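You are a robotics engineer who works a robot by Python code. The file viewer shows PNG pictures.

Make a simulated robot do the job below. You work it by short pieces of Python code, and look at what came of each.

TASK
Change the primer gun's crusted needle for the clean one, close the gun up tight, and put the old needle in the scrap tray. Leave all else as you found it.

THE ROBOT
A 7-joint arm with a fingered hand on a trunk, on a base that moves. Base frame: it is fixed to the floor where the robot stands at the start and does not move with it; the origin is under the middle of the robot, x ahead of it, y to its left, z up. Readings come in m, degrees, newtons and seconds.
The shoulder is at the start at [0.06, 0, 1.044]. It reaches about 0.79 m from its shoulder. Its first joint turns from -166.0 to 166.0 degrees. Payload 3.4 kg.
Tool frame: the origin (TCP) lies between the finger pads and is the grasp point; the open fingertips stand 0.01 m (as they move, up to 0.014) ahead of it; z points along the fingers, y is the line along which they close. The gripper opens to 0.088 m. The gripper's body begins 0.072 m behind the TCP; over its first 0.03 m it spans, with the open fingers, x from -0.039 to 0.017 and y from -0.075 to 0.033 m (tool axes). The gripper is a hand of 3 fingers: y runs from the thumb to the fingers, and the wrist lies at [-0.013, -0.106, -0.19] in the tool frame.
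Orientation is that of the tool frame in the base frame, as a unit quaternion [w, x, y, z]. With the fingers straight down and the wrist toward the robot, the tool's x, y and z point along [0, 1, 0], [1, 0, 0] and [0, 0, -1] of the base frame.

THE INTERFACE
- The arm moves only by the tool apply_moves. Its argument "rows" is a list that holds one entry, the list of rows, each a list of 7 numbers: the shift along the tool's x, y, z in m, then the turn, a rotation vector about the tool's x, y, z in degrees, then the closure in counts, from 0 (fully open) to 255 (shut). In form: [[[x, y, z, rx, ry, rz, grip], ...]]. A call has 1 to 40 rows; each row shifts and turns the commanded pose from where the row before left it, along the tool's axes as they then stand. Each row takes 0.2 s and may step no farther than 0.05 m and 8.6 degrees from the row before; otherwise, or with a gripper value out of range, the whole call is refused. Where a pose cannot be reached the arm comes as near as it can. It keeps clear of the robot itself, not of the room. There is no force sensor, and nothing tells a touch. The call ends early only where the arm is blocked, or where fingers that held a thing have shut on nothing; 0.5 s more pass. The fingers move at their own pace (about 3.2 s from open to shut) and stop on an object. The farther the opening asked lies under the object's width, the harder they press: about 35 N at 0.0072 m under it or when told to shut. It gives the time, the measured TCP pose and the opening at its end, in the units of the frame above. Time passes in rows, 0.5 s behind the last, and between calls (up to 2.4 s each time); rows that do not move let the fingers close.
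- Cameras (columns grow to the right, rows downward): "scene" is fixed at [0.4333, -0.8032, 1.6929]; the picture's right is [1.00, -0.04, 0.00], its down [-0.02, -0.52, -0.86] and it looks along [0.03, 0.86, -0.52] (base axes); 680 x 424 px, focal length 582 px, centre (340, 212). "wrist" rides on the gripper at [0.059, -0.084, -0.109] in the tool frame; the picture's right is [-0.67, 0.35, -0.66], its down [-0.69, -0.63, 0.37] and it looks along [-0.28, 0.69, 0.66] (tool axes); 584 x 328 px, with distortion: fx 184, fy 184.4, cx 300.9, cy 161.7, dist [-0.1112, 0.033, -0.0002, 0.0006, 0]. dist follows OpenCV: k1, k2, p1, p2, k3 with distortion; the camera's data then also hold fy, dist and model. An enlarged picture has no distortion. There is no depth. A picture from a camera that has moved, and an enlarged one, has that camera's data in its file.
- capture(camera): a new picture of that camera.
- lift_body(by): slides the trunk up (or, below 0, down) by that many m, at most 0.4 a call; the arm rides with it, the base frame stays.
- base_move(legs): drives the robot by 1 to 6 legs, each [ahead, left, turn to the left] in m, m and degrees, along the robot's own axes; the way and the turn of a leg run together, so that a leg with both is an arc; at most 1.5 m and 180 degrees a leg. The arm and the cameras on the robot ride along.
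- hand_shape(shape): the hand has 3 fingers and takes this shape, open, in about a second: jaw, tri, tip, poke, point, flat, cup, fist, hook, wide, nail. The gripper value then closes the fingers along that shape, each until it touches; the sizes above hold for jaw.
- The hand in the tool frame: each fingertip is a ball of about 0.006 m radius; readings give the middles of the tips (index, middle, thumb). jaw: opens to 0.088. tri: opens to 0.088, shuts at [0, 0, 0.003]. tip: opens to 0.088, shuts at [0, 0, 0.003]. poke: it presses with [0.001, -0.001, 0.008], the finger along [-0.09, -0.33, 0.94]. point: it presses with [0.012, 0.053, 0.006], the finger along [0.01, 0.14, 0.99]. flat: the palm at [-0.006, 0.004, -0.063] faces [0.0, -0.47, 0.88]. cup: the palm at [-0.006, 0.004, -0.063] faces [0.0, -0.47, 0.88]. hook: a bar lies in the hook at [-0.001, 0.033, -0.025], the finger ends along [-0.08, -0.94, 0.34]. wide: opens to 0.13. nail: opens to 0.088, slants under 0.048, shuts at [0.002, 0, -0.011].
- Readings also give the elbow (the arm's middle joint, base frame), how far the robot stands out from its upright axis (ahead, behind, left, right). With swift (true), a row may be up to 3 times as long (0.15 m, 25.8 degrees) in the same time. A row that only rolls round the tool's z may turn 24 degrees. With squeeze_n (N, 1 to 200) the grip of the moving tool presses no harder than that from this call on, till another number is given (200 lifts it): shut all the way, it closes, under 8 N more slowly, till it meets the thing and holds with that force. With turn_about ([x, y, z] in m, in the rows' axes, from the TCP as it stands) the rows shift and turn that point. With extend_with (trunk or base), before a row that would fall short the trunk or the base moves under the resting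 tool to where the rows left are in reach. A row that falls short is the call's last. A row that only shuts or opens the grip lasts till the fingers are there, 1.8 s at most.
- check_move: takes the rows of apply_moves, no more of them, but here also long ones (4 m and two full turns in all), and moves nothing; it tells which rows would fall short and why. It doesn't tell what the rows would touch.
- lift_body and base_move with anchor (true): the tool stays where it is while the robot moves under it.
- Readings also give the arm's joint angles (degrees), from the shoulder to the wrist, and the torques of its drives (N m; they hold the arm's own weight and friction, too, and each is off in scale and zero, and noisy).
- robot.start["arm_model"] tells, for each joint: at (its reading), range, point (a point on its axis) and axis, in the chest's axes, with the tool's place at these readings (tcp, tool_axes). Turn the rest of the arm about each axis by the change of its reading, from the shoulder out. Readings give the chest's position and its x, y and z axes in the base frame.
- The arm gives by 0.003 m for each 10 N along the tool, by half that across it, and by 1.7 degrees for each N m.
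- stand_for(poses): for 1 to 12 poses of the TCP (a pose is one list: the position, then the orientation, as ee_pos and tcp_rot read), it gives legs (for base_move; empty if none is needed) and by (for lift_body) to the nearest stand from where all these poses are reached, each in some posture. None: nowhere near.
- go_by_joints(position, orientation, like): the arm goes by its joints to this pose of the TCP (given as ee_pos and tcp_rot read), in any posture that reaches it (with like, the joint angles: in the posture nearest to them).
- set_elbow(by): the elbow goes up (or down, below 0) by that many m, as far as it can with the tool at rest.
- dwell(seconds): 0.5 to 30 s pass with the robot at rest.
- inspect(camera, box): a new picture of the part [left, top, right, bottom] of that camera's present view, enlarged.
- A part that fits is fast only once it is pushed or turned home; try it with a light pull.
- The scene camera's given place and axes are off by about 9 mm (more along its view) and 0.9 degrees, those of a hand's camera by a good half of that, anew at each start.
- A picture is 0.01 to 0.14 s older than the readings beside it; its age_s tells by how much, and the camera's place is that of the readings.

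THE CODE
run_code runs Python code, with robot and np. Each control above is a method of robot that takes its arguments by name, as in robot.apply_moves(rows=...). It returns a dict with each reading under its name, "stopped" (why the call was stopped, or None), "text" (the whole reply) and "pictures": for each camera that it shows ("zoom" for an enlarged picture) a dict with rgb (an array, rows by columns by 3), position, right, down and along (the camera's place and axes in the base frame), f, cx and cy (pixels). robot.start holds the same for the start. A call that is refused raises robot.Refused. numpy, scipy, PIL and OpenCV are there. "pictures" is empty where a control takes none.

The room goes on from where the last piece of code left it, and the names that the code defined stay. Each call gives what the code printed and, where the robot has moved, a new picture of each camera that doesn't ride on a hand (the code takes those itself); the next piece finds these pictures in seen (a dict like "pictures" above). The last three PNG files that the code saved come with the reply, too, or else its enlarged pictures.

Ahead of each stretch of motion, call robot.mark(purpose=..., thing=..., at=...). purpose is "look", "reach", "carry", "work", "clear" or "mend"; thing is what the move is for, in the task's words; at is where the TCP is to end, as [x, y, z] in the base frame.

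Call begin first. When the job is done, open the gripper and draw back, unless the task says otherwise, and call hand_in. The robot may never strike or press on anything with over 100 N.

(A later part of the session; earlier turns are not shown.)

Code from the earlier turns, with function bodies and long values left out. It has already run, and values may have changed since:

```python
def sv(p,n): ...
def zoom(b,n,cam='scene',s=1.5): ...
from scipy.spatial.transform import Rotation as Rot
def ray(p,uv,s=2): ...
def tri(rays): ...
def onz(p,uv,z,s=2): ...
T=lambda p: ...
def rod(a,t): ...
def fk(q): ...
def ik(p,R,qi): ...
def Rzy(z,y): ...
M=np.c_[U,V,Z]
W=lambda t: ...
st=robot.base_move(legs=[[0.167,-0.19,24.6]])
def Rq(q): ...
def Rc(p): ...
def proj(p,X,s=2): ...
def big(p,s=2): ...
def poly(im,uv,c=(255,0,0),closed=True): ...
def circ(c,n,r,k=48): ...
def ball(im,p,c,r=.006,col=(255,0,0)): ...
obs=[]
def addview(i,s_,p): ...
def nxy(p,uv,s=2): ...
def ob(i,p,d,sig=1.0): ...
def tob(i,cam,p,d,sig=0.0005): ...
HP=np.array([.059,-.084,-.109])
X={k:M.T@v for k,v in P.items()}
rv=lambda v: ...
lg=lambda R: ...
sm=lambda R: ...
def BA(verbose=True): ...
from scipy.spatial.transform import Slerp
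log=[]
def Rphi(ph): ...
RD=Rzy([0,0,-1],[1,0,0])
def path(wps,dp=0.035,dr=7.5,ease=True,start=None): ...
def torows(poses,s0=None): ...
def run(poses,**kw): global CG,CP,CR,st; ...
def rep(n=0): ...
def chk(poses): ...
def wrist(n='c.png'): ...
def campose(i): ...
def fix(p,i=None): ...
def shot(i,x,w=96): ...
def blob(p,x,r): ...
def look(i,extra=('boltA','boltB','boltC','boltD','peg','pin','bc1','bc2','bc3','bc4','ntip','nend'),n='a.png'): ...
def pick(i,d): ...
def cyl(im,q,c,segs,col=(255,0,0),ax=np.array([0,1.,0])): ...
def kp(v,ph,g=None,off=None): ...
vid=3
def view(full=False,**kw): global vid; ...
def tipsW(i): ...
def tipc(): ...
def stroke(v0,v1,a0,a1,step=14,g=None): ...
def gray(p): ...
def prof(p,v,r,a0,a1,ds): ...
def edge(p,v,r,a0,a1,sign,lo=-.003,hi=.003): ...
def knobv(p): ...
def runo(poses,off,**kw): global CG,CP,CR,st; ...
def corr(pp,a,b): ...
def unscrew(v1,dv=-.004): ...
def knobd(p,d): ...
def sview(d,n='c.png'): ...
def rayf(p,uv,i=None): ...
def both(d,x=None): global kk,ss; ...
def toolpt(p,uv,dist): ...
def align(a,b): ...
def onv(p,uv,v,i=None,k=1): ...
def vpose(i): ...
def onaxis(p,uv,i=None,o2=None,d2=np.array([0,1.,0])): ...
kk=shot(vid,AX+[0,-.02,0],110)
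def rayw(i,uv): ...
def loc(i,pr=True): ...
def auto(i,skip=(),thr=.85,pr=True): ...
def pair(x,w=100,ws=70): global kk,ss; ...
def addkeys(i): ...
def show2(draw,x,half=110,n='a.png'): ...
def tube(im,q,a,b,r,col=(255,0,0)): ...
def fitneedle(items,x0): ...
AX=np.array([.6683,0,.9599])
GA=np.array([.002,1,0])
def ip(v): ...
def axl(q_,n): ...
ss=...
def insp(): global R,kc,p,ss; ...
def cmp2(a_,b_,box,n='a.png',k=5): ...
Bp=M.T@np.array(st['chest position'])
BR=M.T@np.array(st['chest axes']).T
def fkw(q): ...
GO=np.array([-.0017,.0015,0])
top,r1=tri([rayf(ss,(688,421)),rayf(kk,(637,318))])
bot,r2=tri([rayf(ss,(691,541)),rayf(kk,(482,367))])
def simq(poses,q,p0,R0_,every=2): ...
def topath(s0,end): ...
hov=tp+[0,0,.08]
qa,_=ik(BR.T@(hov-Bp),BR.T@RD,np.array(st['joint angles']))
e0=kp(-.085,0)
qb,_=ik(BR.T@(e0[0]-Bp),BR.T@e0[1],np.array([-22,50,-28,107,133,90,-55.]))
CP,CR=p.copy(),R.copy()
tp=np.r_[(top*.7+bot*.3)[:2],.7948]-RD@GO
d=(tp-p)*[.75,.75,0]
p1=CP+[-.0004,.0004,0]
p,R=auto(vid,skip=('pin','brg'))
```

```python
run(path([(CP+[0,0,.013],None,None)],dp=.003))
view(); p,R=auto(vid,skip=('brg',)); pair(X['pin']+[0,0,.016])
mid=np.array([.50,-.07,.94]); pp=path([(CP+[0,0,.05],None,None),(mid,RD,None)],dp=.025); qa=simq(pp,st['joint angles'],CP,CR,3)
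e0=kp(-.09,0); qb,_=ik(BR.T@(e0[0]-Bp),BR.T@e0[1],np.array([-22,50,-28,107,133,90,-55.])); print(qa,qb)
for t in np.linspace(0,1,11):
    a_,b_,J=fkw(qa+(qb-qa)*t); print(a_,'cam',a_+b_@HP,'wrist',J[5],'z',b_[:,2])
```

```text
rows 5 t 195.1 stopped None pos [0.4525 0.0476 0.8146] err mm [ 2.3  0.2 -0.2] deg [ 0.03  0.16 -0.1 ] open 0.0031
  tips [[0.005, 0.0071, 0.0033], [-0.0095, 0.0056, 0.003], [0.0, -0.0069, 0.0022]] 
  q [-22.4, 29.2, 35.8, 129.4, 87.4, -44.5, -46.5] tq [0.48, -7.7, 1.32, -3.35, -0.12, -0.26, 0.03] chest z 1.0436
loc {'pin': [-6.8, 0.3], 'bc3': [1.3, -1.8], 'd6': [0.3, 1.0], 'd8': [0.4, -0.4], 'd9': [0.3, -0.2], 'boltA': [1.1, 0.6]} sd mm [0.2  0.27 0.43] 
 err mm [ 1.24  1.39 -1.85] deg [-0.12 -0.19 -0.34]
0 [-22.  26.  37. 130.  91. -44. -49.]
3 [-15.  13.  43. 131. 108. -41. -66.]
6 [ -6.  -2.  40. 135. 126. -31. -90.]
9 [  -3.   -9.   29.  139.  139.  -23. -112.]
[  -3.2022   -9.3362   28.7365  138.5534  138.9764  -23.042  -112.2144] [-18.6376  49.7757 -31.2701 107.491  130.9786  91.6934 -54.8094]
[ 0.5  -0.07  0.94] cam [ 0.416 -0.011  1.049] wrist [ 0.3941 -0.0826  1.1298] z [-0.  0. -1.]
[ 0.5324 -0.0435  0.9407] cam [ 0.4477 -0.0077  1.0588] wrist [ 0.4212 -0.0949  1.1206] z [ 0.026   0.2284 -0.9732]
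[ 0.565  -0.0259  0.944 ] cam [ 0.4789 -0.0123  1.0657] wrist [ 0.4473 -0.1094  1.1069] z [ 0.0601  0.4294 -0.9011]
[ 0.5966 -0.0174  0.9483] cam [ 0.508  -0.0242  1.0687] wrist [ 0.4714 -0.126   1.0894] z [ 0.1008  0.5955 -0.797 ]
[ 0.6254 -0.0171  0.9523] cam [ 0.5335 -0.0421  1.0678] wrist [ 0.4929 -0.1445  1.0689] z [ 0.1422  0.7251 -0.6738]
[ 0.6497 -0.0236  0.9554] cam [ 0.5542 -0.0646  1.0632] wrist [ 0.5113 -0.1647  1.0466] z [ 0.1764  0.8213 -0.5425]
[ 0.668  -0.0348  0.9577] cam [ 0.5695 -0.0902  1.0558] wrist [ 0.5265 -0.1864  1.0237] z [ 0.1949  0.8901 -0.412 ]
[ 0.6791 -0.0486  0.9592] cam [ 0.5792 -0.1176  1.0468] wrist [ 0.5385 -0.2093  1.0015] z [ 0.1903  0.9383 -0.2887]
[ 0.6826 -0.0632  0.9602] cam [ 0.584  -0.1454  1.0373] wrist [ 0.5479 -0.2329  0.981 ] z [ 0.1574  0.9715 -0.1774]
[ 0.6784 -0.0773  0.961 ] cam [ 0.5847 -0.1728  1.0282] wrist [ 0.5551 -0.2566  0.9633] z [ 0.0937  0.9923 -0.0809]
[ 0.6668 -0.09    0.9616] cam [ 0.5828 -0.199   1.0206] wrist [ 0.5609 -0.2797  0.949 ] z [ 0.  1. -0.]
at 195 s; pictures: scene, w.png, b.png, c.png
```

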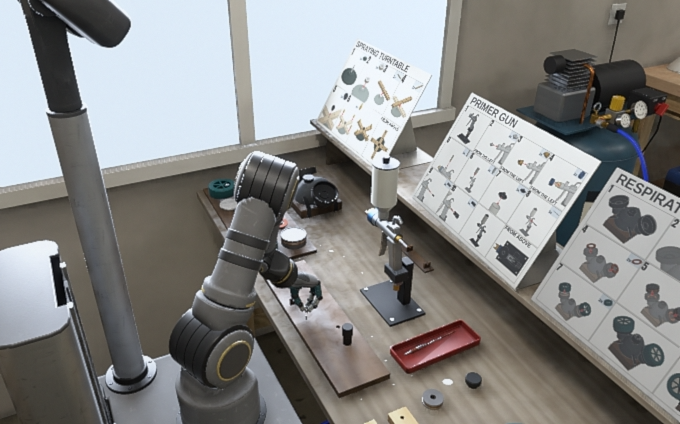

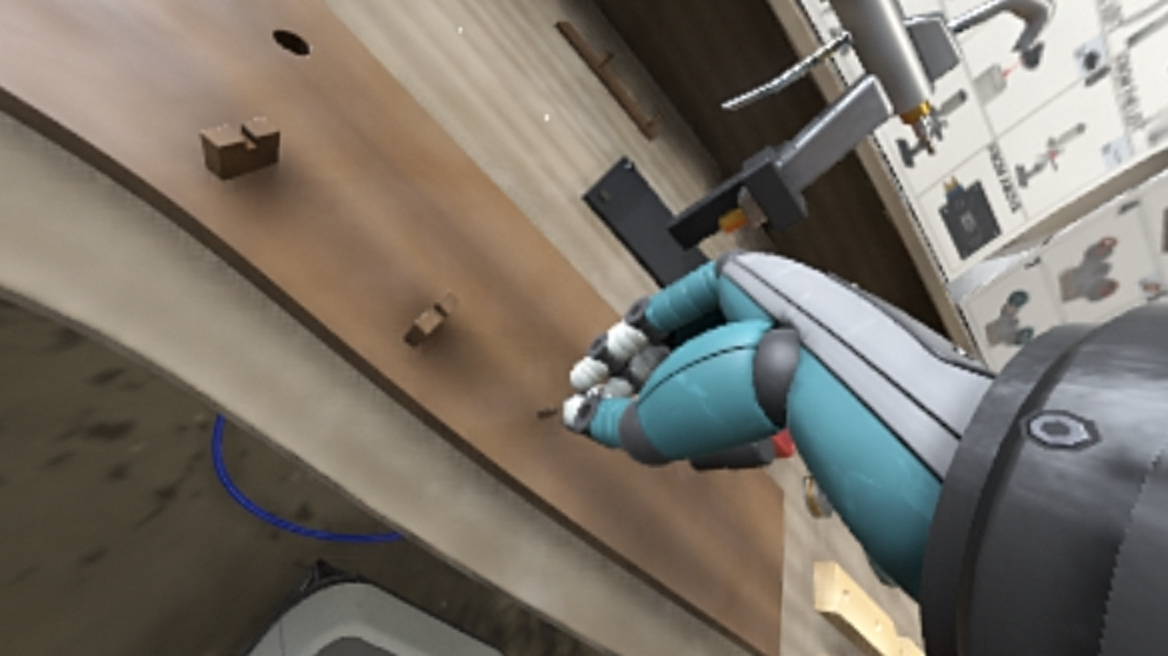

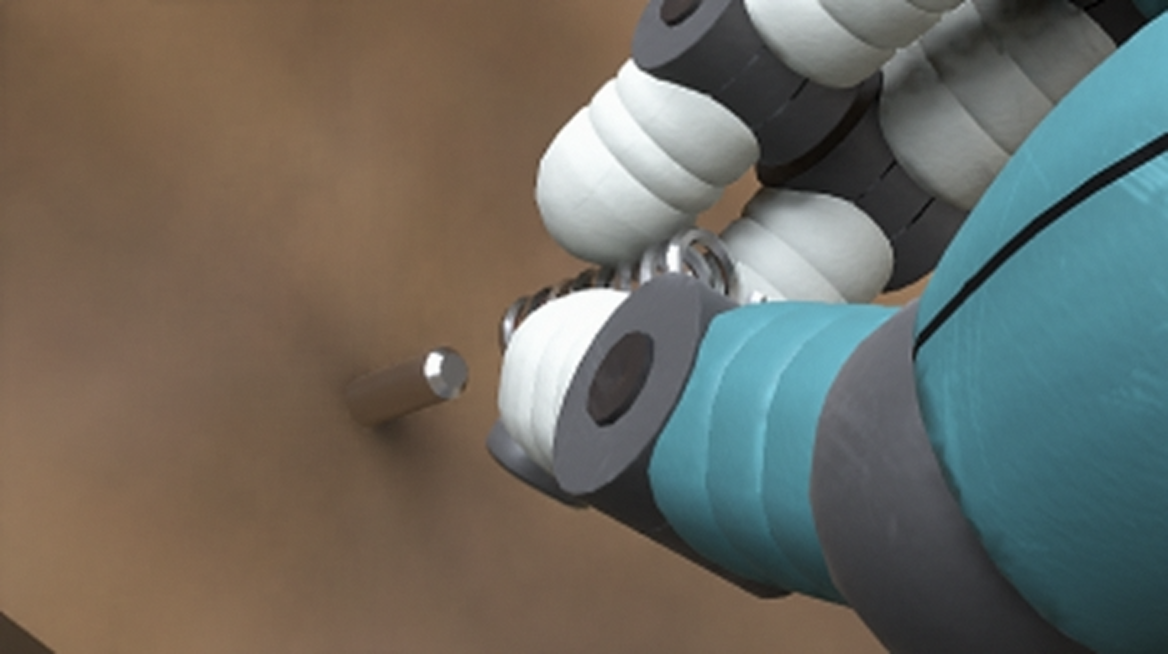

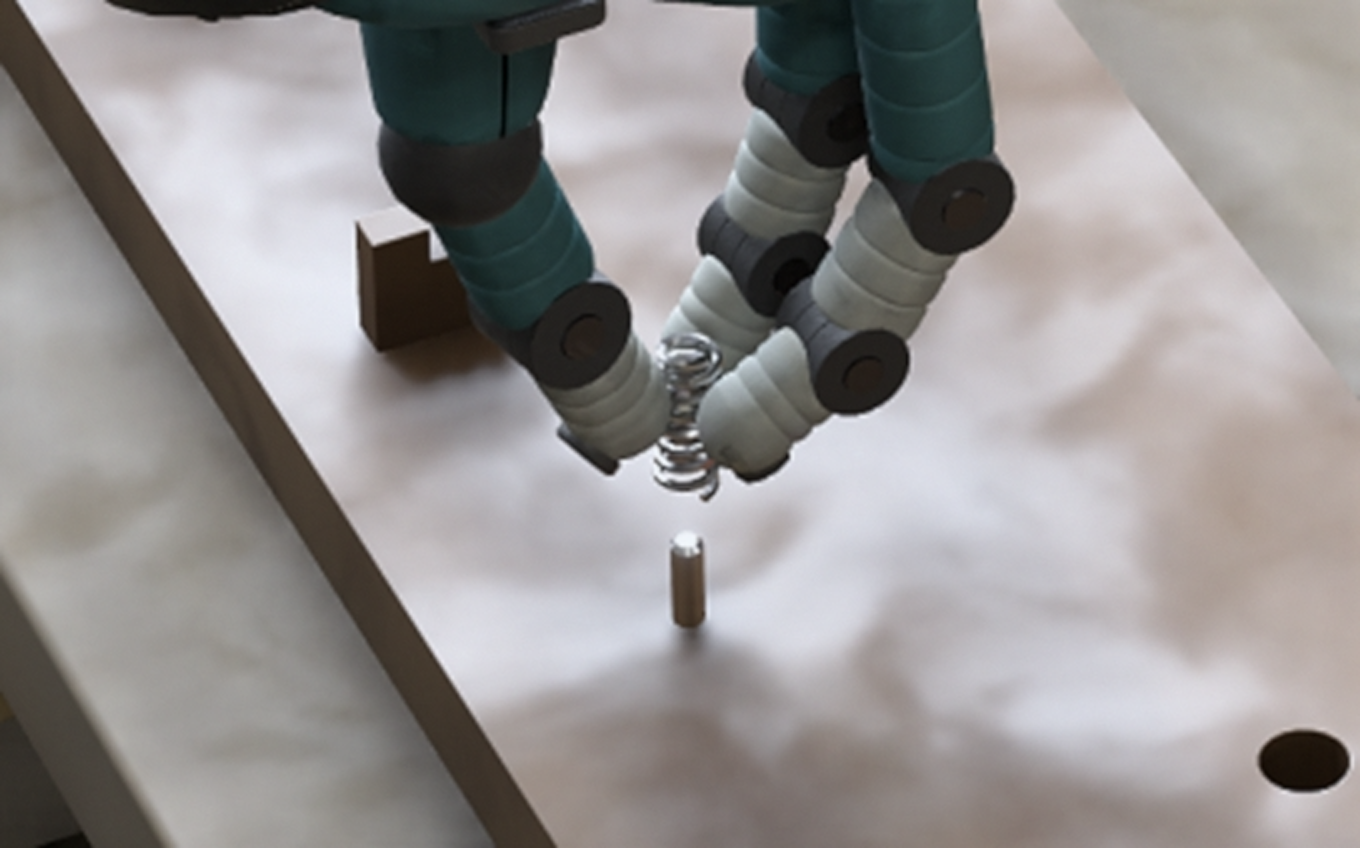

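```python
obs[:]=[o for o in obs if not(o[0]==vid and o[1]=='pin')]; ob(vid,kk,{'pin':(451,372)}); p,R=loc(vid)
m,r1=tri([rayf(ss,(686,475)),rayf(kk,(535,340))]); e,r2=tri([rayf(ss,(688,353)),rayf(kk,(712,279))]); Sm=R.T@(m-p); Se=R.T@(e-p); print(Sm,Se,r1,r2); kS=kk
CP,CR=p.copy(),R.copy()
sl=lambda a_,b_,t: Slerp([0,1],Rot.from_matrix([a_,b_]))(t).as_matrix()
pp=path([(CP+[0,0,.045],None,None),([.51,-.06,.92],RD,None),([.58,-.085,.945],sl(RD,Rphi(0),.4),None),([.645,-.085,.96],sl(RD,Rphi(0),.85),None),kp(-.075,0)],dp=.025,dr=6.5); print(len(pp)); qa=simq(pp,st['joint angles'],CP,CR,2); chk(pp)
```

```text
loc {'bc3': [0.2, 0.0], 'd6': [0.1, 0.4], 'd8': [0.1, -0.1], 'd9': [0.1, -0.1], 'boltA': [0.1, 0.1], 'pin': [-0.4, -0.1]} sd mm [0.13 0.14 0.2 ] 
 err mm [ 1.7   0.74 -0.89] deg [-0.02  0.13 -0.22]
[-0.0008  0.0017  0.016 ] [-0.0014  0.0022 -0.003 ] [np.float64(0.00019697983205802368), np.float64(0.0001969798320579839)] [np.float64(0.00026696886486332546), np.float64(0.00026696886486321443)]
23
0 [-22.  26.  37. 129.  91. -44. -50.]
2 [-17.  17.  41. 130. 103. -42. -61.]
4 [ -9.   6.  40. 135. 111. -34. -73.]
6 [ -2.  -2.  35. 138. 121. -24. -91.]
8 [   1.   -4.   28.  138.  136.  -14. -110.]
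10 [ -29.   -2.  -14.  137.  228.   -7. -204.]
12 [ -29.    4.  -24.  133.  272.  -23. -246.]
14 [ -24.   12.  -26.  129.  281.  -40. -250.]
16 [ -18.   21.  -25.  124.  288.  -55. -249.]
18 [ -13.   31.  -22.  119.  294.  -68. -247.]
20 [  -8.   40.  -18.  112.  300.  -79. -243.]
22 [  -6.   45.  -15.  108.  304.  -83. -241.]
every row is in reach
fingertips at the last pose, as now bent (base frame): [[0.642, 0.216, 0.968], [0.641, 0.216, 0.954], [0.63, 0.209, 0.962]]
at 195 s; pictures: scene
```

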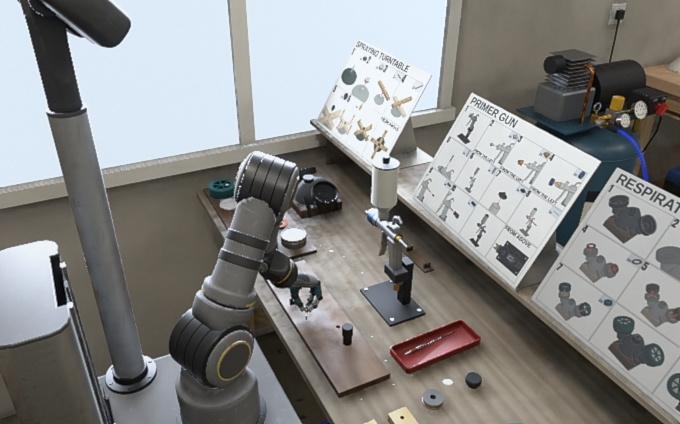

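```python
mid=np.array([.50,-.06,.92]); run(path([(CP+[0,0,.045],None,None),(mid,RD,None)],dp=.025))
qa=np.array(st['joint angles']); e0=(np.array([.62,-.125,.96]),Rphi(0)); qb,_=ik(BR.T@(e0[0]-Bp),BR.T@e0[1],np.array([-22,45,-31,117,133,95,-55.])); print(qa,qb)
for t in np.linspace(0,1,11):
    a_,b_,J=fkw(qa+(qb-qa)*t); print(a_,'cam',a_+b_@HP,'wrist',J[5],'z',b_[:,2])
```

```text
rows 9 t 197.5 stopped None pos [ 0.4999 -0.0597  0.92  ] err mm [-0.1  0.3 -0. ] deg [0.  0.  0.4] open 0.0031
  tips [[0.005, 0.0071, 0.0033], [-0.0095, 0.0056, 0.003], [0.0, -0.0069, 0.0022]] 
  q [-1.3, -4.5, 32.7, 138.7, 126.6, -22.0, -99.0] tq [0.16, -4.21, -0.61, -5.1, -0.11, 0.15, 0.03] chest z 1.0436
[ -1.3  -4.5  32.7 138.7 126.6 -22.  -99. ] [-17.9515  47.6091 -35.933  117.3649 127.1049 100.1451 -58.7207]
[ 0.5005 -0.0607  0.9195] cam [ 0.4162 -0.0025  1.0287] wrist [ 0.395  -0.0744  1.1094] z [-0.0017  0.0014 -1.    ]
[ 0.5214 -0.0362  0.9133] cam [ 0.4412 -0.0028  1.0352] wrist [ 0.4197 -0.0908  1.0978] z [-0.0231  0.2316 -0.9725]
[ 0.5438 -0.0198  0.9117] cam [ 0.4664 -0.0108  1.0395] wrist [ 0.4423 -0.1095  1.0821] z [-0.0263  0.4365 -0.8993]
[ 0.5667 -0.0124  0.9131] cam [ 0.4901 -0.026   1.0411] wrist [ 0.4622 -0.1302  1.0635] z [-0.0114  0.6077 -0.7941]
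[ 0.5887 -0.014   0.9163] cam [ 0.5109 -0.0476  1.0398] wrist [ 0.4788 -0.1529  1.0429] z [ 0.017   0.742  -0.6703]
[ 0.6081 -0.0235  0.9205] cam [ 0.5275 -0.0742  1.0361] wrist [ 0.4919 -0.1774  1.0215] z [ 0.0507  0.8408 -0.5389]
[ 0.6231 -0.0393  0.9256] cam [ 0.539  -0.1044  1.031 ] wrist [ 0.5016 -0.2035  1.0008] z [ 0.0802  0.9091 -0.4089]
[ 0.6324 -0.0594  0.9318] cam [ 0.5451 -0.1367  1.0256] wrist [ 0.508  -0.2308  0.9819] z [ 0.0962  0.9533 -0.2863]
[ 0.6351 -0.0816  0.9394] cam [ 0.546  -0.1699  1.0211] wrist [ 0.5117 -0.2589  0.9661] z [ 0.0912  0.9802 -0.1755]
[ 0.6309 -0.104   0.9488] cam [ 0.5426 -0.2026  1.0187] wrist [ 0.5135 -0.2871  0.9543] z [ 0.06    0.995  -0.0795]
[ 0.62  -0.125  0.96 ] cam [ 0.536 -0.234  1.019] wrist [ 0.5141 -0.3147  0.9474] z [ 0.  1. -0.]
at 197 s; pictures: scene
```

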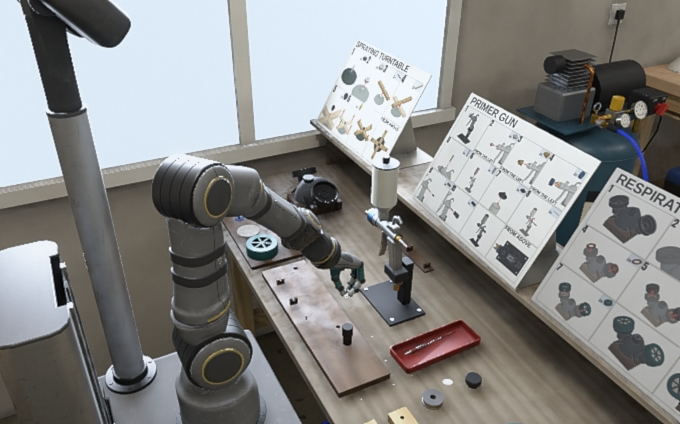

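```python
def quat(R): q=Rot.from_matrix(M@R).as_quat(); return [float(q[3]),*map(float,q[:3])]
st=robot.go_by_joints(position=W(e0[0]).tolist(),orientation=quat(e0[1]),like=[float(x) for x in qb]); CP,CR=e0[0].copy(),e0[1].copy(); rep()
Sa=(Sm-Se)/np.linalg.norm(Sm-Se); RS=align(Rphi(0)@Sa,GA)@Rphi(0); TL=np.array([.6682,-.0256,.9598])
def spp(d): return TL+GA*d-RS@Sm
if np.linalg.norm(log[-1][2]-CP)<.004:
    pp=path([(spp(-.03),RS,None)],dp=.02); pp+=path([(spp(-.009),RS,None)],dp=.006,start=pp[-1]); run(pp)
    view(); p,R=auto(vid,skip=('boss',)); pair(AX+[0,-.032,0]); m=p+R@Sm; e=p+R@Se; print(m-TL,e-TL)
    show2(lambda im,q:(tube(im,q,m,e,.004),tube(im,q,TL,TL+GA*.0155,.0022,(0,255,0))),m,130)
```

```text
Traceback (most recent call last):
  File "code92", line 3, in <module>
    st=robot.go_by_joints(position=W(e0[0]).tolist(),orientation=quat(e0[1]),like=[float(x) for x in qb]); CP,CR=e0[0].copy(),e0[1].copy(); rep()
Refused: it found no way there; nothing moved
at 197 s; pictures: scene
```

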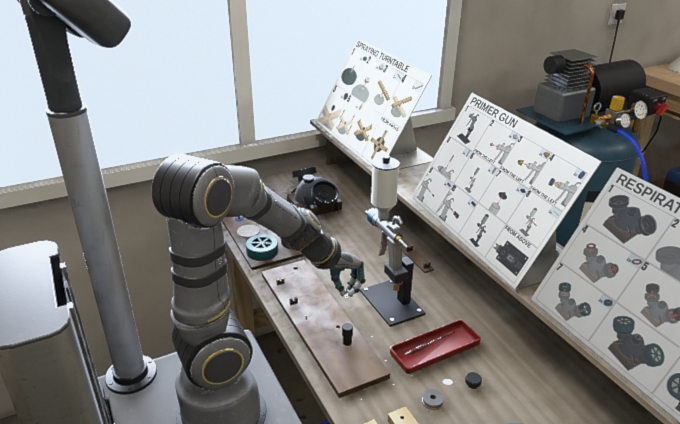

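```python
import inspect as _i
Sa=(Sm-Se)/np.linalg.norm(Sm-Se); TL=np.array([.6682,-.0256,.9598])
RS=align(Rphi(0)@Sa,GA)@Rphi(0)
def spp(d): return TL+GA*d-RS@Sm
print(Sa,RS,spp(-.01))
q0=np.array(st['joint angles']); a,b,J=fkw(q0); print(a,b.round(3),np.round(J,3)); print(Bp,BR)
for like in ([-18,47.6,-35.9,117.4,127.1,100.1,-58.7],[12.9,49.9,3.2,101,111.9,82.3,-71.9],[30,49.9,25,101,111.9,82.3,-85]):
  for tp in ([.62,-.125,.96],[.668,-.075,.96]):
    q1,e=ik(BR.T@(np.array(tp)-Bp),BR.T@RS,np.array(like,float)); print(tp,q1.round(0),round(e,2))
    for t in np.linspace(0,1,6)[1:]:
        a,b,J=fkw(q0+(q1-q0)*t); print('   ',round(t,2),a.round(3),'z',b[:,2].round(2),'elb',J[3].round(2),'wr',J[5].round(2))
```

```text
[ 0.0299 -0.0229  0.9993] [[ 0.0004  0.9997  0.0249]
 [ 0.0299 -0.0249  0.9992]
 [ 0.9996  0.0003 -0.0299]] [ 0.666  -0.0515  0.9611]
[0.4481 0.0119 1.3393] [[-0.008  1.    -0.   ]
 [ 1.     0.008  0.   ]
 [ 0.    -0.    -1.   ]] [[ 0.181 -0.224  0.889]
 [ 0.181 -0.224  1.043]
 [ 0.186 -0.216  1.12 ]
 [ 0.217 -0.169  1.297]
 [ 0.247 -0.127  1.388]
 [ 0.342 -0.002  1.529]
 [ 0.385 -0.001  1.473]]
[ 0.1206 -0.2238  1.0422] [[ 1.     -0.0084 -0.0002]
 [ 0.0084  1.      0.0008]
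 [ 0.0002 -0.0008  1.    ]]
[0.62, -0.125, 0.96] [ 52.  90. -36. 144. 154. 112.  26.] 138.07
    0.2 [ 0.475 -0.055  1.222] z [-0.47 -0.06 -0.88] elb [ 0.28 -0.12  1.26] wr [0.5  0.04 1.42]
    0.4 [ 0.47  -0.096  1.169] z [-0.71  0.06 -0.7 ] elb [ 0.35 -0.11  1.21] wr [ 0.63 -0.01  1.28]
    0.6 [ 0.499 -0.093  1.136] z [-0.84  0.22 -0.49] elb [ 0.4  -0.12  1.14] wr [ 0.72 -0.11  1.14]
    0.8 [ 0.587 -0.094  1.069] z [-0.84  0.5  -0.18] elb [ 0.44 -0.16  1.06] wr [ 0.73 -0.25  1.01]
    1.0 [ 0.692 -0.157  0.938] z [-0.49  0.87  0.06] elb [ 0.44 -0.21  0.98] wr [ 0.69 -0.37  0.9 ]
[0.668, -0.075, 0.96] [ 47.  89. -36. 144. 154. 112.  27.] 135.48
    0.2 [ 0.472 -0.051  1.223] z [-0.47 -0.06 -0.88] elb [ 0.28 -0.12  1.26] wr [0.5  0.04 1.42]
    0.4 [ 0.465 -0.088  1.171] z [-0.7   0.05 -0.71] elb [ 0.34 -0.1   1.21] wr [0.63 0.   1.28]
    0.6 [ 0.492 -0.08   1.141] z [-0.85  0.18 -0.5 ] elb [ 0.4  -0.11  1.14] wr [ 0.71 -0.09  1.15]
    0.8 [ 0.578 -0.07   1.076] z [-0.87  0.45 -0.19] elb [ 0.43 -0.15  1.07] wr [ 0.73 -0.21  1.02]
    1.0 [ 0.688 -0.119  0.949] z [-0.55  0.83  0.07] elb [ 0.44 -0.2   0.99] wr [ 0.71 -0.33  0.91]
[0.62, -0.125, 0.96] [  24.   89.  144.    6.  161.  -20. -149.] 0.34
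    0.2 [0.408 0.136 1.332] z [-0.09  0.1  -0.99] elb [ 0.25 -0.1   1.26] wr [0.34 0.05 1.52]
    0.4 [0.415 0.18  1.314] z [-0.35  0.29 -0.89] elb [ 0.29 -0.05  1.21] wr [0.42 0.04 1.48]
    0.6 [0.5   0.15  1.267] z [-0.58  0.56 -0.59] elb [ 0.32 -0.03  1.14] wr [ 0.55 -0.04  1.35]
    0.8 [0.606 0.043 1.143] z [-0.48  0.86 -0.19] elb [ 0.35 -0.02  1.07] wr [ 0.61 -0.17  1.15]
    1.0 [ 0.62  -0.125  0.96 ] z [ 0.02  1.   -0.03] elb [ 0.36 -0.04  1.  ] wr [ 0.51 -0.31  0.95]
[0.668, -0.075, 0.96] [  21.   88.  143.   16.  161.  -33. -148.] 0.0
    0.2 [0.409 0.146 1.328] z [-0.08  0.11 -0.99] elb [ 0.25 -0.1   1.26] wr [0.34 0.06 1.52]
    0.4 [0.411 0.206 1.311] z [-0.33  0.31 -0.89] elb [ 0.29 -0.05  1.21] wr [0.42 0.06 1.47]
    0.6 [0.494 0.193 1.272] z [-0.56  0.57 -0.6 ] elb [ 0.32 -0.02  1.14] wr [ 0.55 -0.    1.36]
    0.8 [0.619 0.1   1.155] z [-0.47  0.86 -0.2 ] elb [ 0.34 -0.02  1.07] wr [ 0.62 -0.12  1.16]
    1.0 [ 0.668 -0.075  0.96 ] z [ 0.02  1.   -0.03] elb [ 0.35 -0.03  1.  ] wr [ 0.56 -0.26  0.95]
[0.62, -0.125, 0.96] [  24.   89.  144.    6.  161.  -20. -149.] 0.34
    0.2 [0.408 0.136 1.332] z [-0.09  0.1  -0.99] elb [ 0.25 -0.1   1.26] wr [0.34 0.05 1.52]
    0.4 [0.415 0.18  1.314] z [-0.35  0.29 -0.89] elb [ 0.29 -0.05  1.21] wr [0.42 0.04 1.48]
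    0.6 [0.5   0.15  1.267] z [-0.58  0.56 -0.59] elb [ 0.32 -0.03  1.14] wr [ 0.55 -0.04  1.35]
    0.8 [0.606 0.043 1.143] z [-0.48  0.86 -0.19] elb [ 0.35 -0.02  1.07] wr [ 0.61 -0.17  1.15]
    1.0 [ 0.62  -0.125  0.96 ] z [ 0.02  1.   -0.03] elb [ 0.36 -0.04  1.  ] wr [ 0.51 -0.31  0.95]
[0.668, -0.075, 0.96] [  21.   88.  143.   16.  161.  -33. -148.] 0.0
    0.2 [0.409 0.146 1.328] z [-0.08  0.11 -0.99] elb [ 0.25 -0.1   1.26] wr [0.34 0.06 1.52]
    0.4 [0.411 0.206 1.311] z [-0.33  0.31 -0.89] elb [ 0.29 -0.05  1.21] wr [0.42 0.06 1.47]
    0.6 [0.494 0.193 1.272] z [-0.56  0.57 -0.6 ] elb [ 0.32 -0.02  1.14] wr [ 0.55 -0.    1.36]
    0.8 [0.619 0.1   1.155] z [-0.47  0.86 -0.2 ] elb [ 0.34 -0.02  1.07] wr [ 0.62 -0.12  1.16]
    1.0 [ 0.668 -0.075  0.96 ] z [ 0.02  1.   -0.03] elb [ 0.35 -0.03  1.  ] wr [ 0.56 -0.26  0.95]
at 197 s; pictures: none, as the robot has not moved
```

```python
q0=np.array(robot.start['arm_model']['at'])
qc=np.array(st['joint angles']); a_,b_,J_=fkw(qc); print(a_,b_.round(3),np.round(J_,3))
for like in ([-18,47.6,-35.9,117.4,127.1,100.1,-58.7],[12.9,49.9,3.2,101,111.9,82.3,-71.9],[30,49.9,25,101,111.9,82.3,-85]):
  for tp_ in ([.62,-.125,.96],[.668,-.075,.96]):
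    q1_,e_=ik(BR.T@(np.array(tp_)-Bp),BR.T@RS,np.array(like,float)); print(tp_,q1_.round(0),round(e_,2))
    for t_ in np.linspace(0,1,6)[1:]:
        a_,b_,J_=fkw(qc+(q1_-qc)*t_); print('   ',round(t_,2),a_.round(3),'z',b_[:,2].round(2),'elb',J_[3].round(2),'wr',J_[5].round(2))
```

```text
[ 0.5005 -0.0607  0.9195] [[-0.008  1.    -0.002]
 [ 1.     0.008  0.001]
 [ 0.001 -0.002 -1.   ]] [[ 0.181 -0.224  0.889]
 [ 0.181 -0.224  1.043]
 [ 0.175 -0.224  1.12 ]
 [ 0.189 -0.206  1.304]
 [ 0.268 -0.154  1.258]
 [ 0.395 -0.074  1.109]
 [ 0.437 -0.074  1.053]]
[0.62, -0.125, 0.96] [-19.  46. -37. 119. 127.  98. -60.] 0.0
    0.2 [ 0.542 -0.022  0.911] z [-0.03  0.43 -0.9 ] elb [ 0.24 -0.21  1.3 ] wr [ 0.44 -0.11  1.08]
    0.4 [ 0.586 -0.016  0.914] z [ 0.02  0.73 -0.68] elb [ 0.28 -0.21  1.28] wr [ 0.48 -0.15  1.04]
    0.6 [ 0.62  -0.041  0.923] z [ 0.08  0.9  -0.43] elb [ 0.32 -0.2   1.26] wr [ 0.5 -0.2  1. ]
    0.8 [ 0.633 -0.082  0.938] z [ 0.1   0.97 -0.2 ] elb [ 0.36 -0.19  1.23] wr [ 0.51 -0.26  0.97]
    1.0 [ 0.62  -0.125  0.96 ] z [ 0.02  1.   -0.03] elb [ 0.38 -0.17  1.2 ] wr [ 0.51 -0.31  0.95]
[0.668, -0.075, 0.96] [-22.  49. -32. 109. 133.  89. -56.] 0.0
    0.2 [ 0.548 -0.012  0.917] z [-0.02  0.44 -0.9 ] elb [ 0.24 -0.21  1.3 ] wr [ 0.44 -0.1   1.09]
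    0.4 [0.6   0.002 0.924] z [ 0.03  0.74 -0.67] elb [ 0.29 -0.2   1.28] wr [ 0.49 -0.13  1.05]
    0.6 [ 0.646 -0.014  0.933] z [ 0.11  0.9  -0.42] elb [ 0.33 -0.19  1.26] wr [ 0.52 -0.17  1.01]
    0.8 [ 0.671 -0.045  0.945] z [ 0.12  0.97 -0.19] elb [ 0.36 -0.18  1.23] wr [ 0.54 -0.22  0.98]
    1.0 [ 0.668 -0.075  0.96 ] z [ 0.02  1.   -0.03] elb [ 0.39 -0.16  1.19] wr [ 0.56 -0.26  0.95]
[0.62, -0.125, 0.96] [ 15.  38.  -0. 119. 111.  80. -70.] 0.0
    0.2 [ 0.543 -0.032  0.915] z [-0.01  0.34 -0.94] elb [ 0.23 -0.21  1.3 ] wr [ 0.44 -0.11  1.09]
    0.4 [ 0.581 -0.025  0.922] z [ 0.    0.63 -0.78] elb [ 0.27 -0.22  1.29] wr [ 0.47 -0.15  1.06]
    0.6 [ 0.61  -0.04   0.935] z [ 0.02  0.83 -0.55] elb [ 0.31 -0.23  1.27] wr [ 0.5  -0.2   1.03]
    0.8 [ 0.625 -0.075  0.948] z [ 0.04  0.96 -0.29] elb [ 0.34 -0.25  1.25] wr [ 0.51 -0.26  0.99]
    1.0 [ 0.62  -0.125  0.96 ] z [ 0.02  1.   -0.03] elb [ 0.36 -0.27  1.23] wr [ 0.51 -0.31  0.95]
[0.668, -0.075, 0.96] [ 10.  43.   4. 109. 117.  72. -68.] 0.0
    0.2 [ 0.546 -0.019  0.92 ] z [-0.01  0.35 -0.94] elb [ 0.23 -0.21  1.3 ] wr [ 0.44 -0.1   1.09]
    0.4 [ 0.592 -0.     0.93 ] z [ 0.    0.64 -0.77] elb [ 0.28 -0.22  1.29] wr [ 0.48 -0.13  1.07]
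    0.6 [ 0.632 -0.006  0.944] z [ 0.03  0.84 -0.54] elb [ 0.32 -0.23  1.27] wr [ 0.52 -0.17  1.04]
    0.8 [ 0.659 -0.033  0.955] z [ 0.04  0.96 -0.28] elb [ 0.35 -0.24  1.24] wr [ 0.54 -0.21  1.  ]
    1.0 [ 0.668 -0.075  0.96 ] z [ 0.02  1.   -0.03] elb [ 0.38 -0.26  1.21] wr [ 0.56 -0.26  0.95]
[0.62, -0.125, 0.96] [ 32.  40.  18. 119. 105.  71. -73.] 0.0
    0.2 [ 0.541 -0.037  0.911] z [-0.02  0.3  -0.95] elb [ 0.23 -0.21  1.3 ] wr [ 0.44 -0.11  1.09]
    0.4 [ 0.577 -0.031  0.914] z [-0.02  0.58 -0.81] elb [ 0.27 -0.23  1.29] wr [ 0.47 -0.15  1.06]
    0.6 [ 0.605 -0.043  0.925] z [-0.01  0.8  -0.6 ] elb [ 0.31 -0.25  1.27] wr [ 0.5  -0.2   1.03]
    0.8 [ 0.62  -0.075  0.942] z [ 0.01  0.94 -0.33] elb [ 0.33 -0.28  1.25] wr [ 0.51 -0.26  0.99]
    1.0 [ 0.62  -0.125  0.96 ] z [ 0.02  1.   -0.03] elb [ 0.35 -0.32  1.22] wr [ 0.51 -0.31  0.95]
[0.668, -0.075, 0.96] [ 26.  45.  22. 109. 110.  63. -72.] 0.0
    0.2 [ 0.543 -0.023  0.915] z [-0.02  0.31 -0.95] elb [ 0.24 -0.21  1.3 ] wr [ 0.44 -0.1   1.09]
    0.4 [ 0.586 -0.004  0.921] z [-0.03  0.59 -0.81] elb [ 0.28 -0.22  1.29] wr [ 0.48 -0.13  1.07]
    0.6 [ 0.624 -0.006  0.933] z [-0.01  0.81 -0.59] elb [ 0.32 -0.24  1.26] wr [ 0.52 -0.17  1.04]
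    0.8 [ 0.653 -0.031  0.948] z [ 0.01  0.95 -0.32] elb [ 0.35 -0.27  1.24] wr [ 0.54 -0.21  1.  ]
    1.0 [ 0.668 -0.075  0.96 ] z [ 0.02  1.   -0.03] elb [ 0.37 -0.3   1.2 ] wr [ 0.56 -0.26  0.95]
at 197 s; pictures: none, as the robot has not moved
```

```python
pe=spp(-.020)
q1_,e_=ik(BR.T@(pe-Bp),BR.T@RS,np.array([-10,47,-20,110,127,85,-60.]))
print(q1_)
wp=[]
for t_ in (.25,.5,.75,1):
    a_,b_,J_=fkw(qc+(q1_-qc)*t_)
    pp_=np.array([.5+(pe[0]-.5)*t_,-.06+(pe[1]+.06)*t_+.02*np.sin(np.pi*t_)*(1-t_)*1.5,.92+(pe[2]-.92)*t_])
    wp.append((pp_,b_ if t_<1 else RS,None))
ps_=path(wp,dp=.02,dr=7); print(len(ps_),[w[0].round(3) for w in wp])
simq(ps_,qc,CP,CR,1); chk(ps_)
```

```text
[-12.9851  44.0564 -19.225  110.1326 128.5744  81.801  -61.4924]
14 [array([ 0.542, -0.044,  0.93 ]), array([ 0.583, -0.046,  0.941]), array([ 0.625, -0.056,  0.951]), array([ 0.666, -0.062,  0.961])]
0 [  -1.   -5.   32.  139.  129.  -19. -100.]
1 [  -0.   -4.   28.  139.  136.  -12. -106.]
2 [  -7.   -3.   17.  139.  159.   -5. -127.]
3 [ -50.   -1.  -30.  138.  255.   -5. -222.]
4 [ -49.    2.  -34.  138.  284.  -13. -248.]
5 [ -47.    5.  -36.  137.  292.  -23. -253.]
6 [ -44.   10.  -37.  136.  296.  -33. -253.]
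7 [ -41.   15.  -37.  134.  299.  -42. -251.]
8 [ -38.   21.  -36.  132.  303.  -53. -250.]
9 [ -34.   27.  -35.  129.  306.  -62. -248.]
10 [ -29.   32.  -33.  125.  309.  -70. -245.]
11 [ -25.   39.  -30.  119.  310.  -78. -242.]
12 [ -21.   44.  -28.  113.  311.  -83. -240.]
13 [ -20.   46.  -27.  110.  312.  -85. -239.]
every row is in reach
fingertips at the last pose, as now bent (base frame): [[0.636, 0.228, 0.967], [0.635, 0.227, 0.953], [0.623, 0.221, 0.962]]
at 197 s; pictures: scene
```

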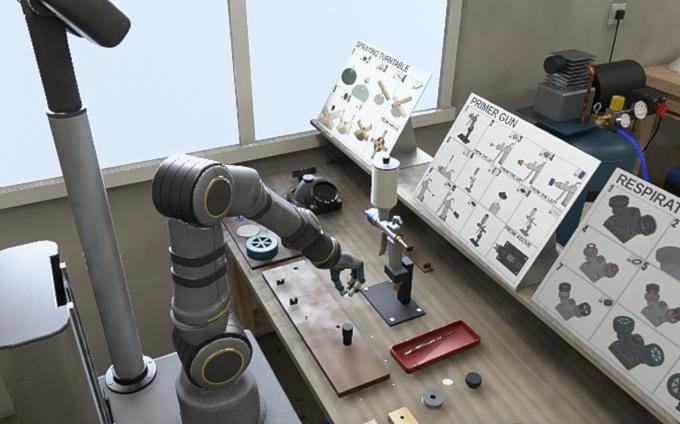

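```python
for like,tp_ in (([-10,47,-20,110,127,85,-60.],[.63,-.15,.96]),([15,40,10,115,115,75,-75.],[.63,-.15,.96]),([30,40,25,115,110,70,-80.],[.63,-.15,.96])):
    q1_,e_=ik(BR.T@(np.array(tp_)-Bp),BR.T@RS,np.array(like)); print(q1_)
    wp=[]
    for t_ in (.1,.2,.3,.4,.5):
        a_,b_,J_=fkw(qc+(q1_-qc)*t_); wp.append((a_,b_,None))
    wp.append((pe,RS,None))
    ps_=path(wp,dp=.02,dr=7); print(len(ps_),[w[0].round(3) for w in wp])
    simq(ps_,qc,CP,CR,1)
```

```text
[ -4.8764  43.771  -25.8821 114.824  118.8572  93.3474 -61.6718]
13 [array([ 0.525, -0.04 ,  0.916]), array([ 0.55 , -0.027,  0.917]), array([ 0.575, -0.023,  0.921]), array([ 0.598, -0.026,  0.926]), array([ 0.617, -0.037,  0.931]), array([ 0.666, -0.062,  0.961])]
0 [ -1.  -3.  32. 138. 126. -19. -97.]
1 [  1.   0.  30. 136. 126. -11. -95.]
2 [  2.   3.  28. 135. 123.  -4. -91.]
3 [ -7.   6.  15. 133. 123.   4. -88.]
4 [ -4.  10.  13. 132. 124.  12. -87.]
5 [ -2.  13.  12. 130. 124.  21. -86.]
6 [  2.  17.  11. 128. 123.  29. -84.]
7 [  5.  22.  10. 126. 122.  38. -81.]
8 [  8.  27.  10. 122. 119.  46. -78.]
9 [ 11.  32.  10. 118. 118.  54. -76.]
10 [ 13.  37.  11. 114. 117.  61. -73.]
11 [ 15.  41.  12. 111. 116.  66. -71.]
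12 [ 15.  43.  12. 110. 116.  68. -71.]
[ 21.9437  40.1058   3.1872 114.827  106.3882  78.8735 -67.6952]
13 [array([ 0.525, -0.045,  0.917]), array([ 0.549, -0.035,  0.918]), array([ 0.572, -0.031,  0.921]), array([ 0.593, -0.032,  0.926]), array([ 0.611, -0.04 ,  0.932]), array([ 0.666, -0.062,  0.961])]
0 [ -0.  -3.  32. 138. 125. -19. -97.]
1 [  2.   0.  30. 136. 124. -11. -96.]
2 [  3.   4.  27. 134. 123.  -3. -93.]
3 [  7.   8.  27. 132. 123.   5. -92.]
4 [ 11.  11.  27. 130. 121.  13. -90.]
5 [ 14.  15.  26. 128. 119.  21. -87.]
6 [ 18.  20.  25. 126. 116.  28. -85.]
7 [ 21.  24.  24. 124. 114.  36. -82.]
8 [ 23.  30.  24. 120. 113.  43. -80.]
9 [ 25.  35.  24. 117. 112.  49. -78.]
10 [ 26.  40.  25. 114. 111.  55. -76.]
11 [ 27.  44.  25. 111. 111.  59. -75.]
12 [ 27.  46.  26. 110. 111.  61. -74.]
[ 35.3503  41.7308  17.6922 114.8296 100.586   71.399  -69.5489]
13 [array([ 0.525, -0.048,  0.915]), array([ 0.548, -0.039,  0.914]), array([ 0.569, -0.035,  0.915]), array([ 0.589, -0.037,  0.919]), array([ 0.606, -0.043,  0.924]), array([ 0.666, -0.062,  0.961])]
0 [ -0.  -3.  32. 138. 125. -19. -97.]
1 [  2.   1.  30. 136. 124. -11. -96.]
2 [  4.   5.  28. 134. 123.  -3. -95.]
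3 [ 14.   9.  34. 132. 124.   4. -96.]
4 [ 20.  14.  35. 130. 120.  12. -92.]
5 [ 25.  18.  35. 128. 116.  19. -89.]
6 [ 28.  23.  35. 126. 113.  26. -86.]
7 [ 30.  28.  34. 123. 111.  33. -84.]
8 [ 32.  33.  34. 120. 109.  39. -82.]
9 [ 34.  39.  34. 117. 108.  44. -81.]
10 [ 35.  44.  34. 114. 107.  50. -79.]
11 [ 35.  48.  35. 111. 107.  53. -77.]
12 [ 35.  49.  35. 110. 107.  55. -76.]
at 197 s; pictures: none, as the robot has not moved
```

```python
q1_,e_=ik(BR.T@(np.array([.63,-.15,.96])-Bp),BR.T@RS,np.array([8,42,2,115,117,77,-72.]))
wp=[]
for t_ in (.1,.2,.3,.4,.5):
    a_,b_,J_=fkw(qc+(q1_-qc)*t_); wp.append((a_,b_,None))
wp.append((pe,RS,None))
ps_=path(wp,dp=.02,dr=7)
robot.mark(purpose='carry',thing='needle spring',at=W(pe).tolist())
run(ps_[:7]);
```

```text
rows 7 t 199.5 stopped None pos [ 0.615  -0.0358  0.9346] err mm [2.1 3.5 0.2] deg [-0.06 -0.4   0.56] open 0.0025
  tips [[0.0049, 0.0061, 0.0043], [-0.0095, 0.0056, 0.003], [0.0, -0.0069, 0.0022]] 
  q [10.0, 18.6, 17.5, 126.1, 117.3, 30.0, -83.4] tq [0.27, -7.21, 0.6, -4.92, 0.32, 0.59, -0.01] chest z 1.0441
at 199 s; pictures: scene
```

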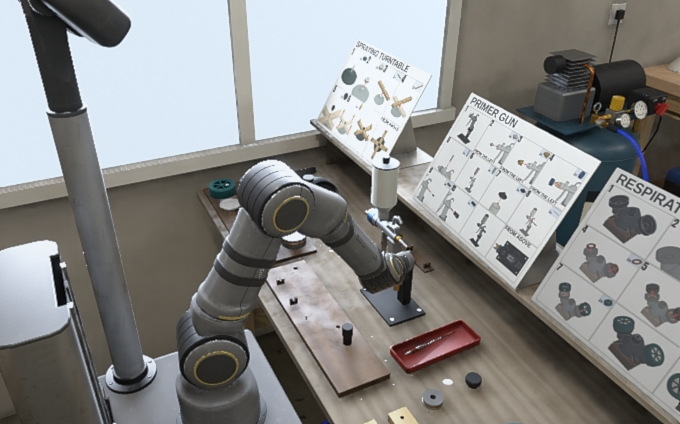

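```python
run(ps_[7:]); view(); p,R=auto(vid,skip=('boss',)); print(p,CP,np.degrees(lg(R@CR.T)))
pair(TL-GA*.018,130,70)
```

```text
rows 6 t 201.5 stopped None pos [ 0.6668 -0.0598  0.9612] err mm [0.8 1.7 0.1] deg [ 0.22 -0.38  0.26] open 0.0006
  tips [[0.0049, 0.0061, 0.0043], [-0.0096, 0.0057, 0.0041], [-0.0002, -0.0069, 0.0026]] 
  q [20.7, 44.5, 18.4, 109.4, 113.7, 65.0, -72.3] tq [0.03, -10.23, 1.8, -3.53, 0.28, 0.67, 0.03] chest z 1.0432
loc {'boltC': [-0.7, 0.0], 'd6': [-0.1, 0.4], 'd8': [-0.5, 0.4], 'd9': [1.2, -0.5], 'boltA': [-0.1, 0.3], 'hook': [0.2, -0.2], 'j1': [-0.2, 0.0], 'j2': [0.4, -0.1]} sd mm [0.12 0.14 0.12] 
 err mm [0.73 1.5  0.25] deg [ 0.21 -0.35  0.29]
[ 0.6668 -0.06    0.9614] [ 0.666  -0.0615  0.9611] [ 0.2136 -0.3455  0.2907]
at 202 s; pictures: scene, w.png, b.png, c.png
```

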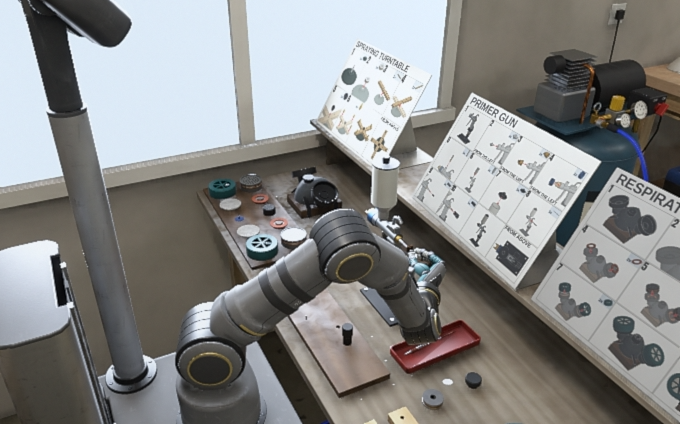

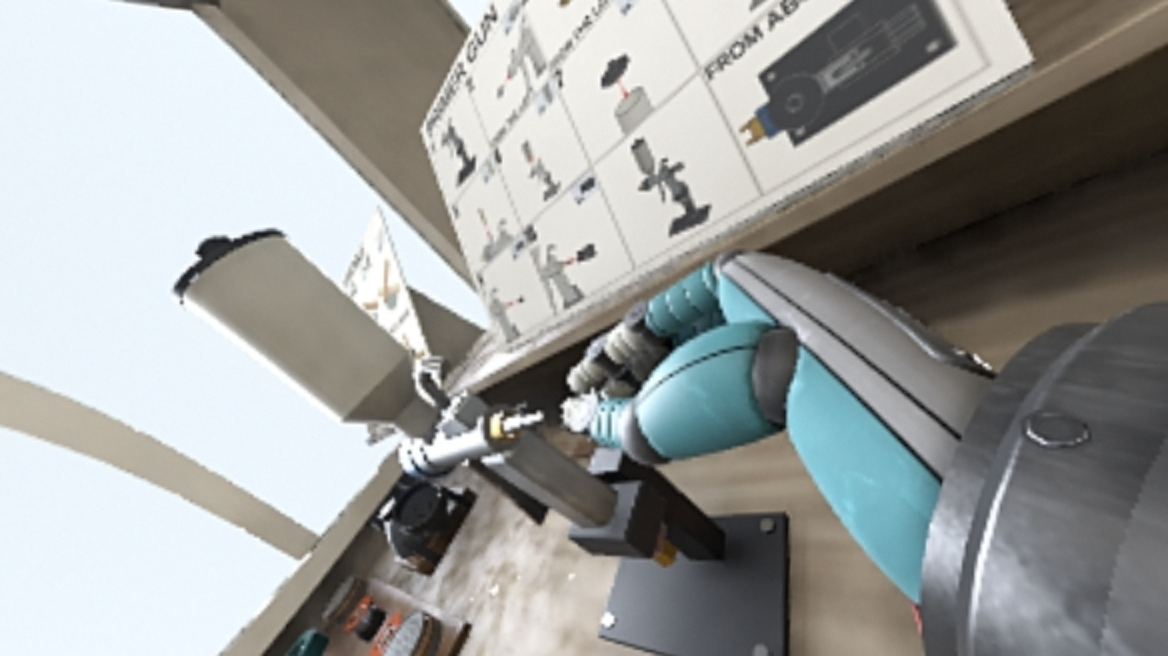

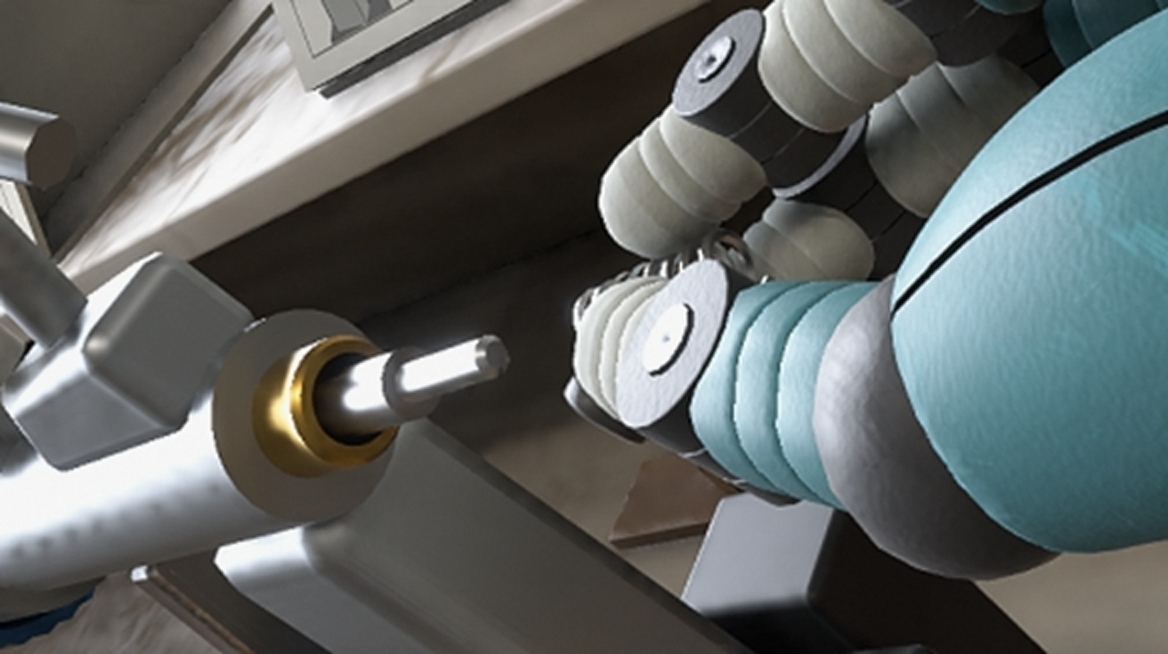

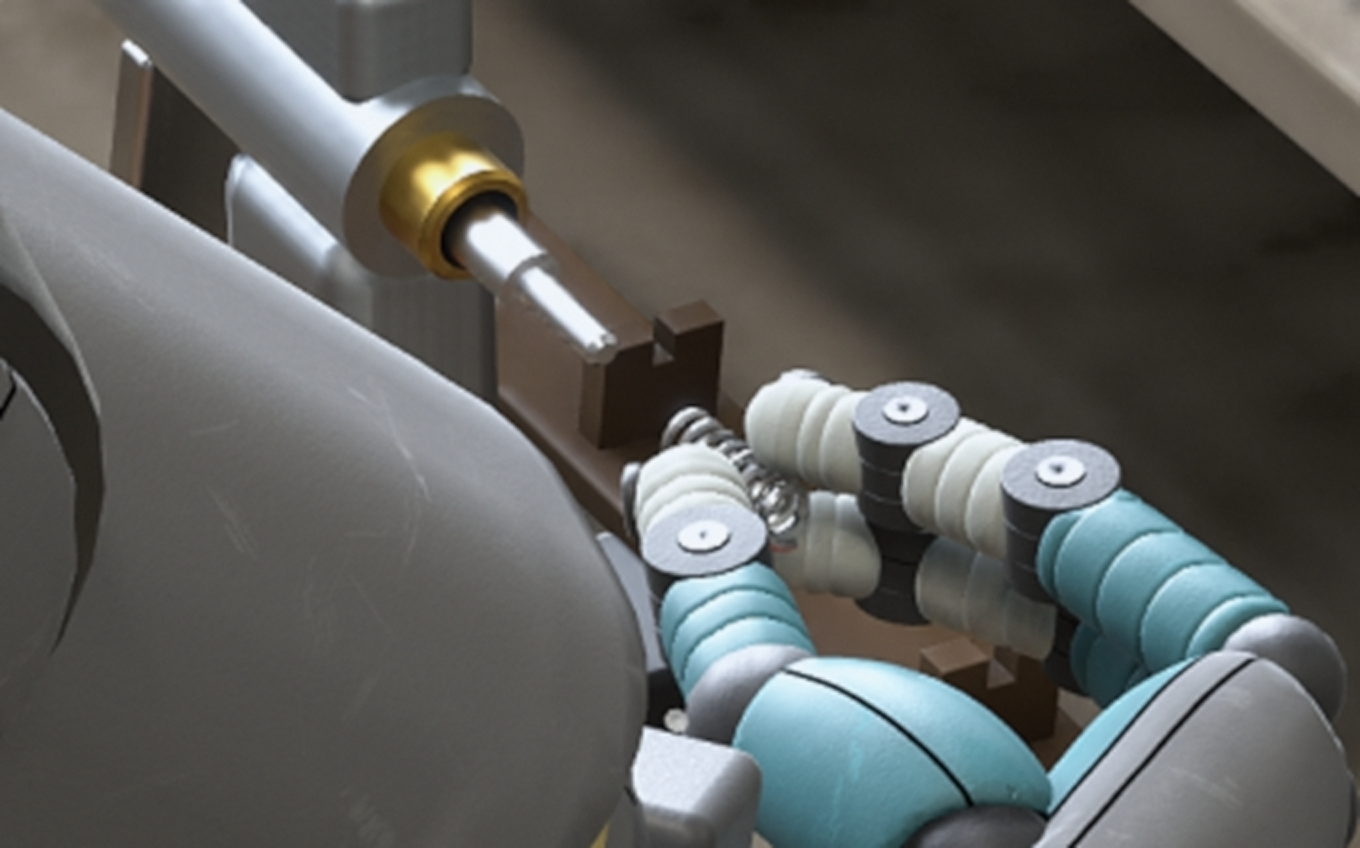

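```python
def ov(im,q):
    tube(im,q,p+R@Sm,p+R@Se,.0039,(255,0,0)); tube(im,q,TL,TL+GA*.0156,.0022,(0,255,0))
pair(p+R@Sm,70,50)
show2(ov,p+R@Sm)
```

```text
at 202 s; pictures: b.png, c.png, a.png
```

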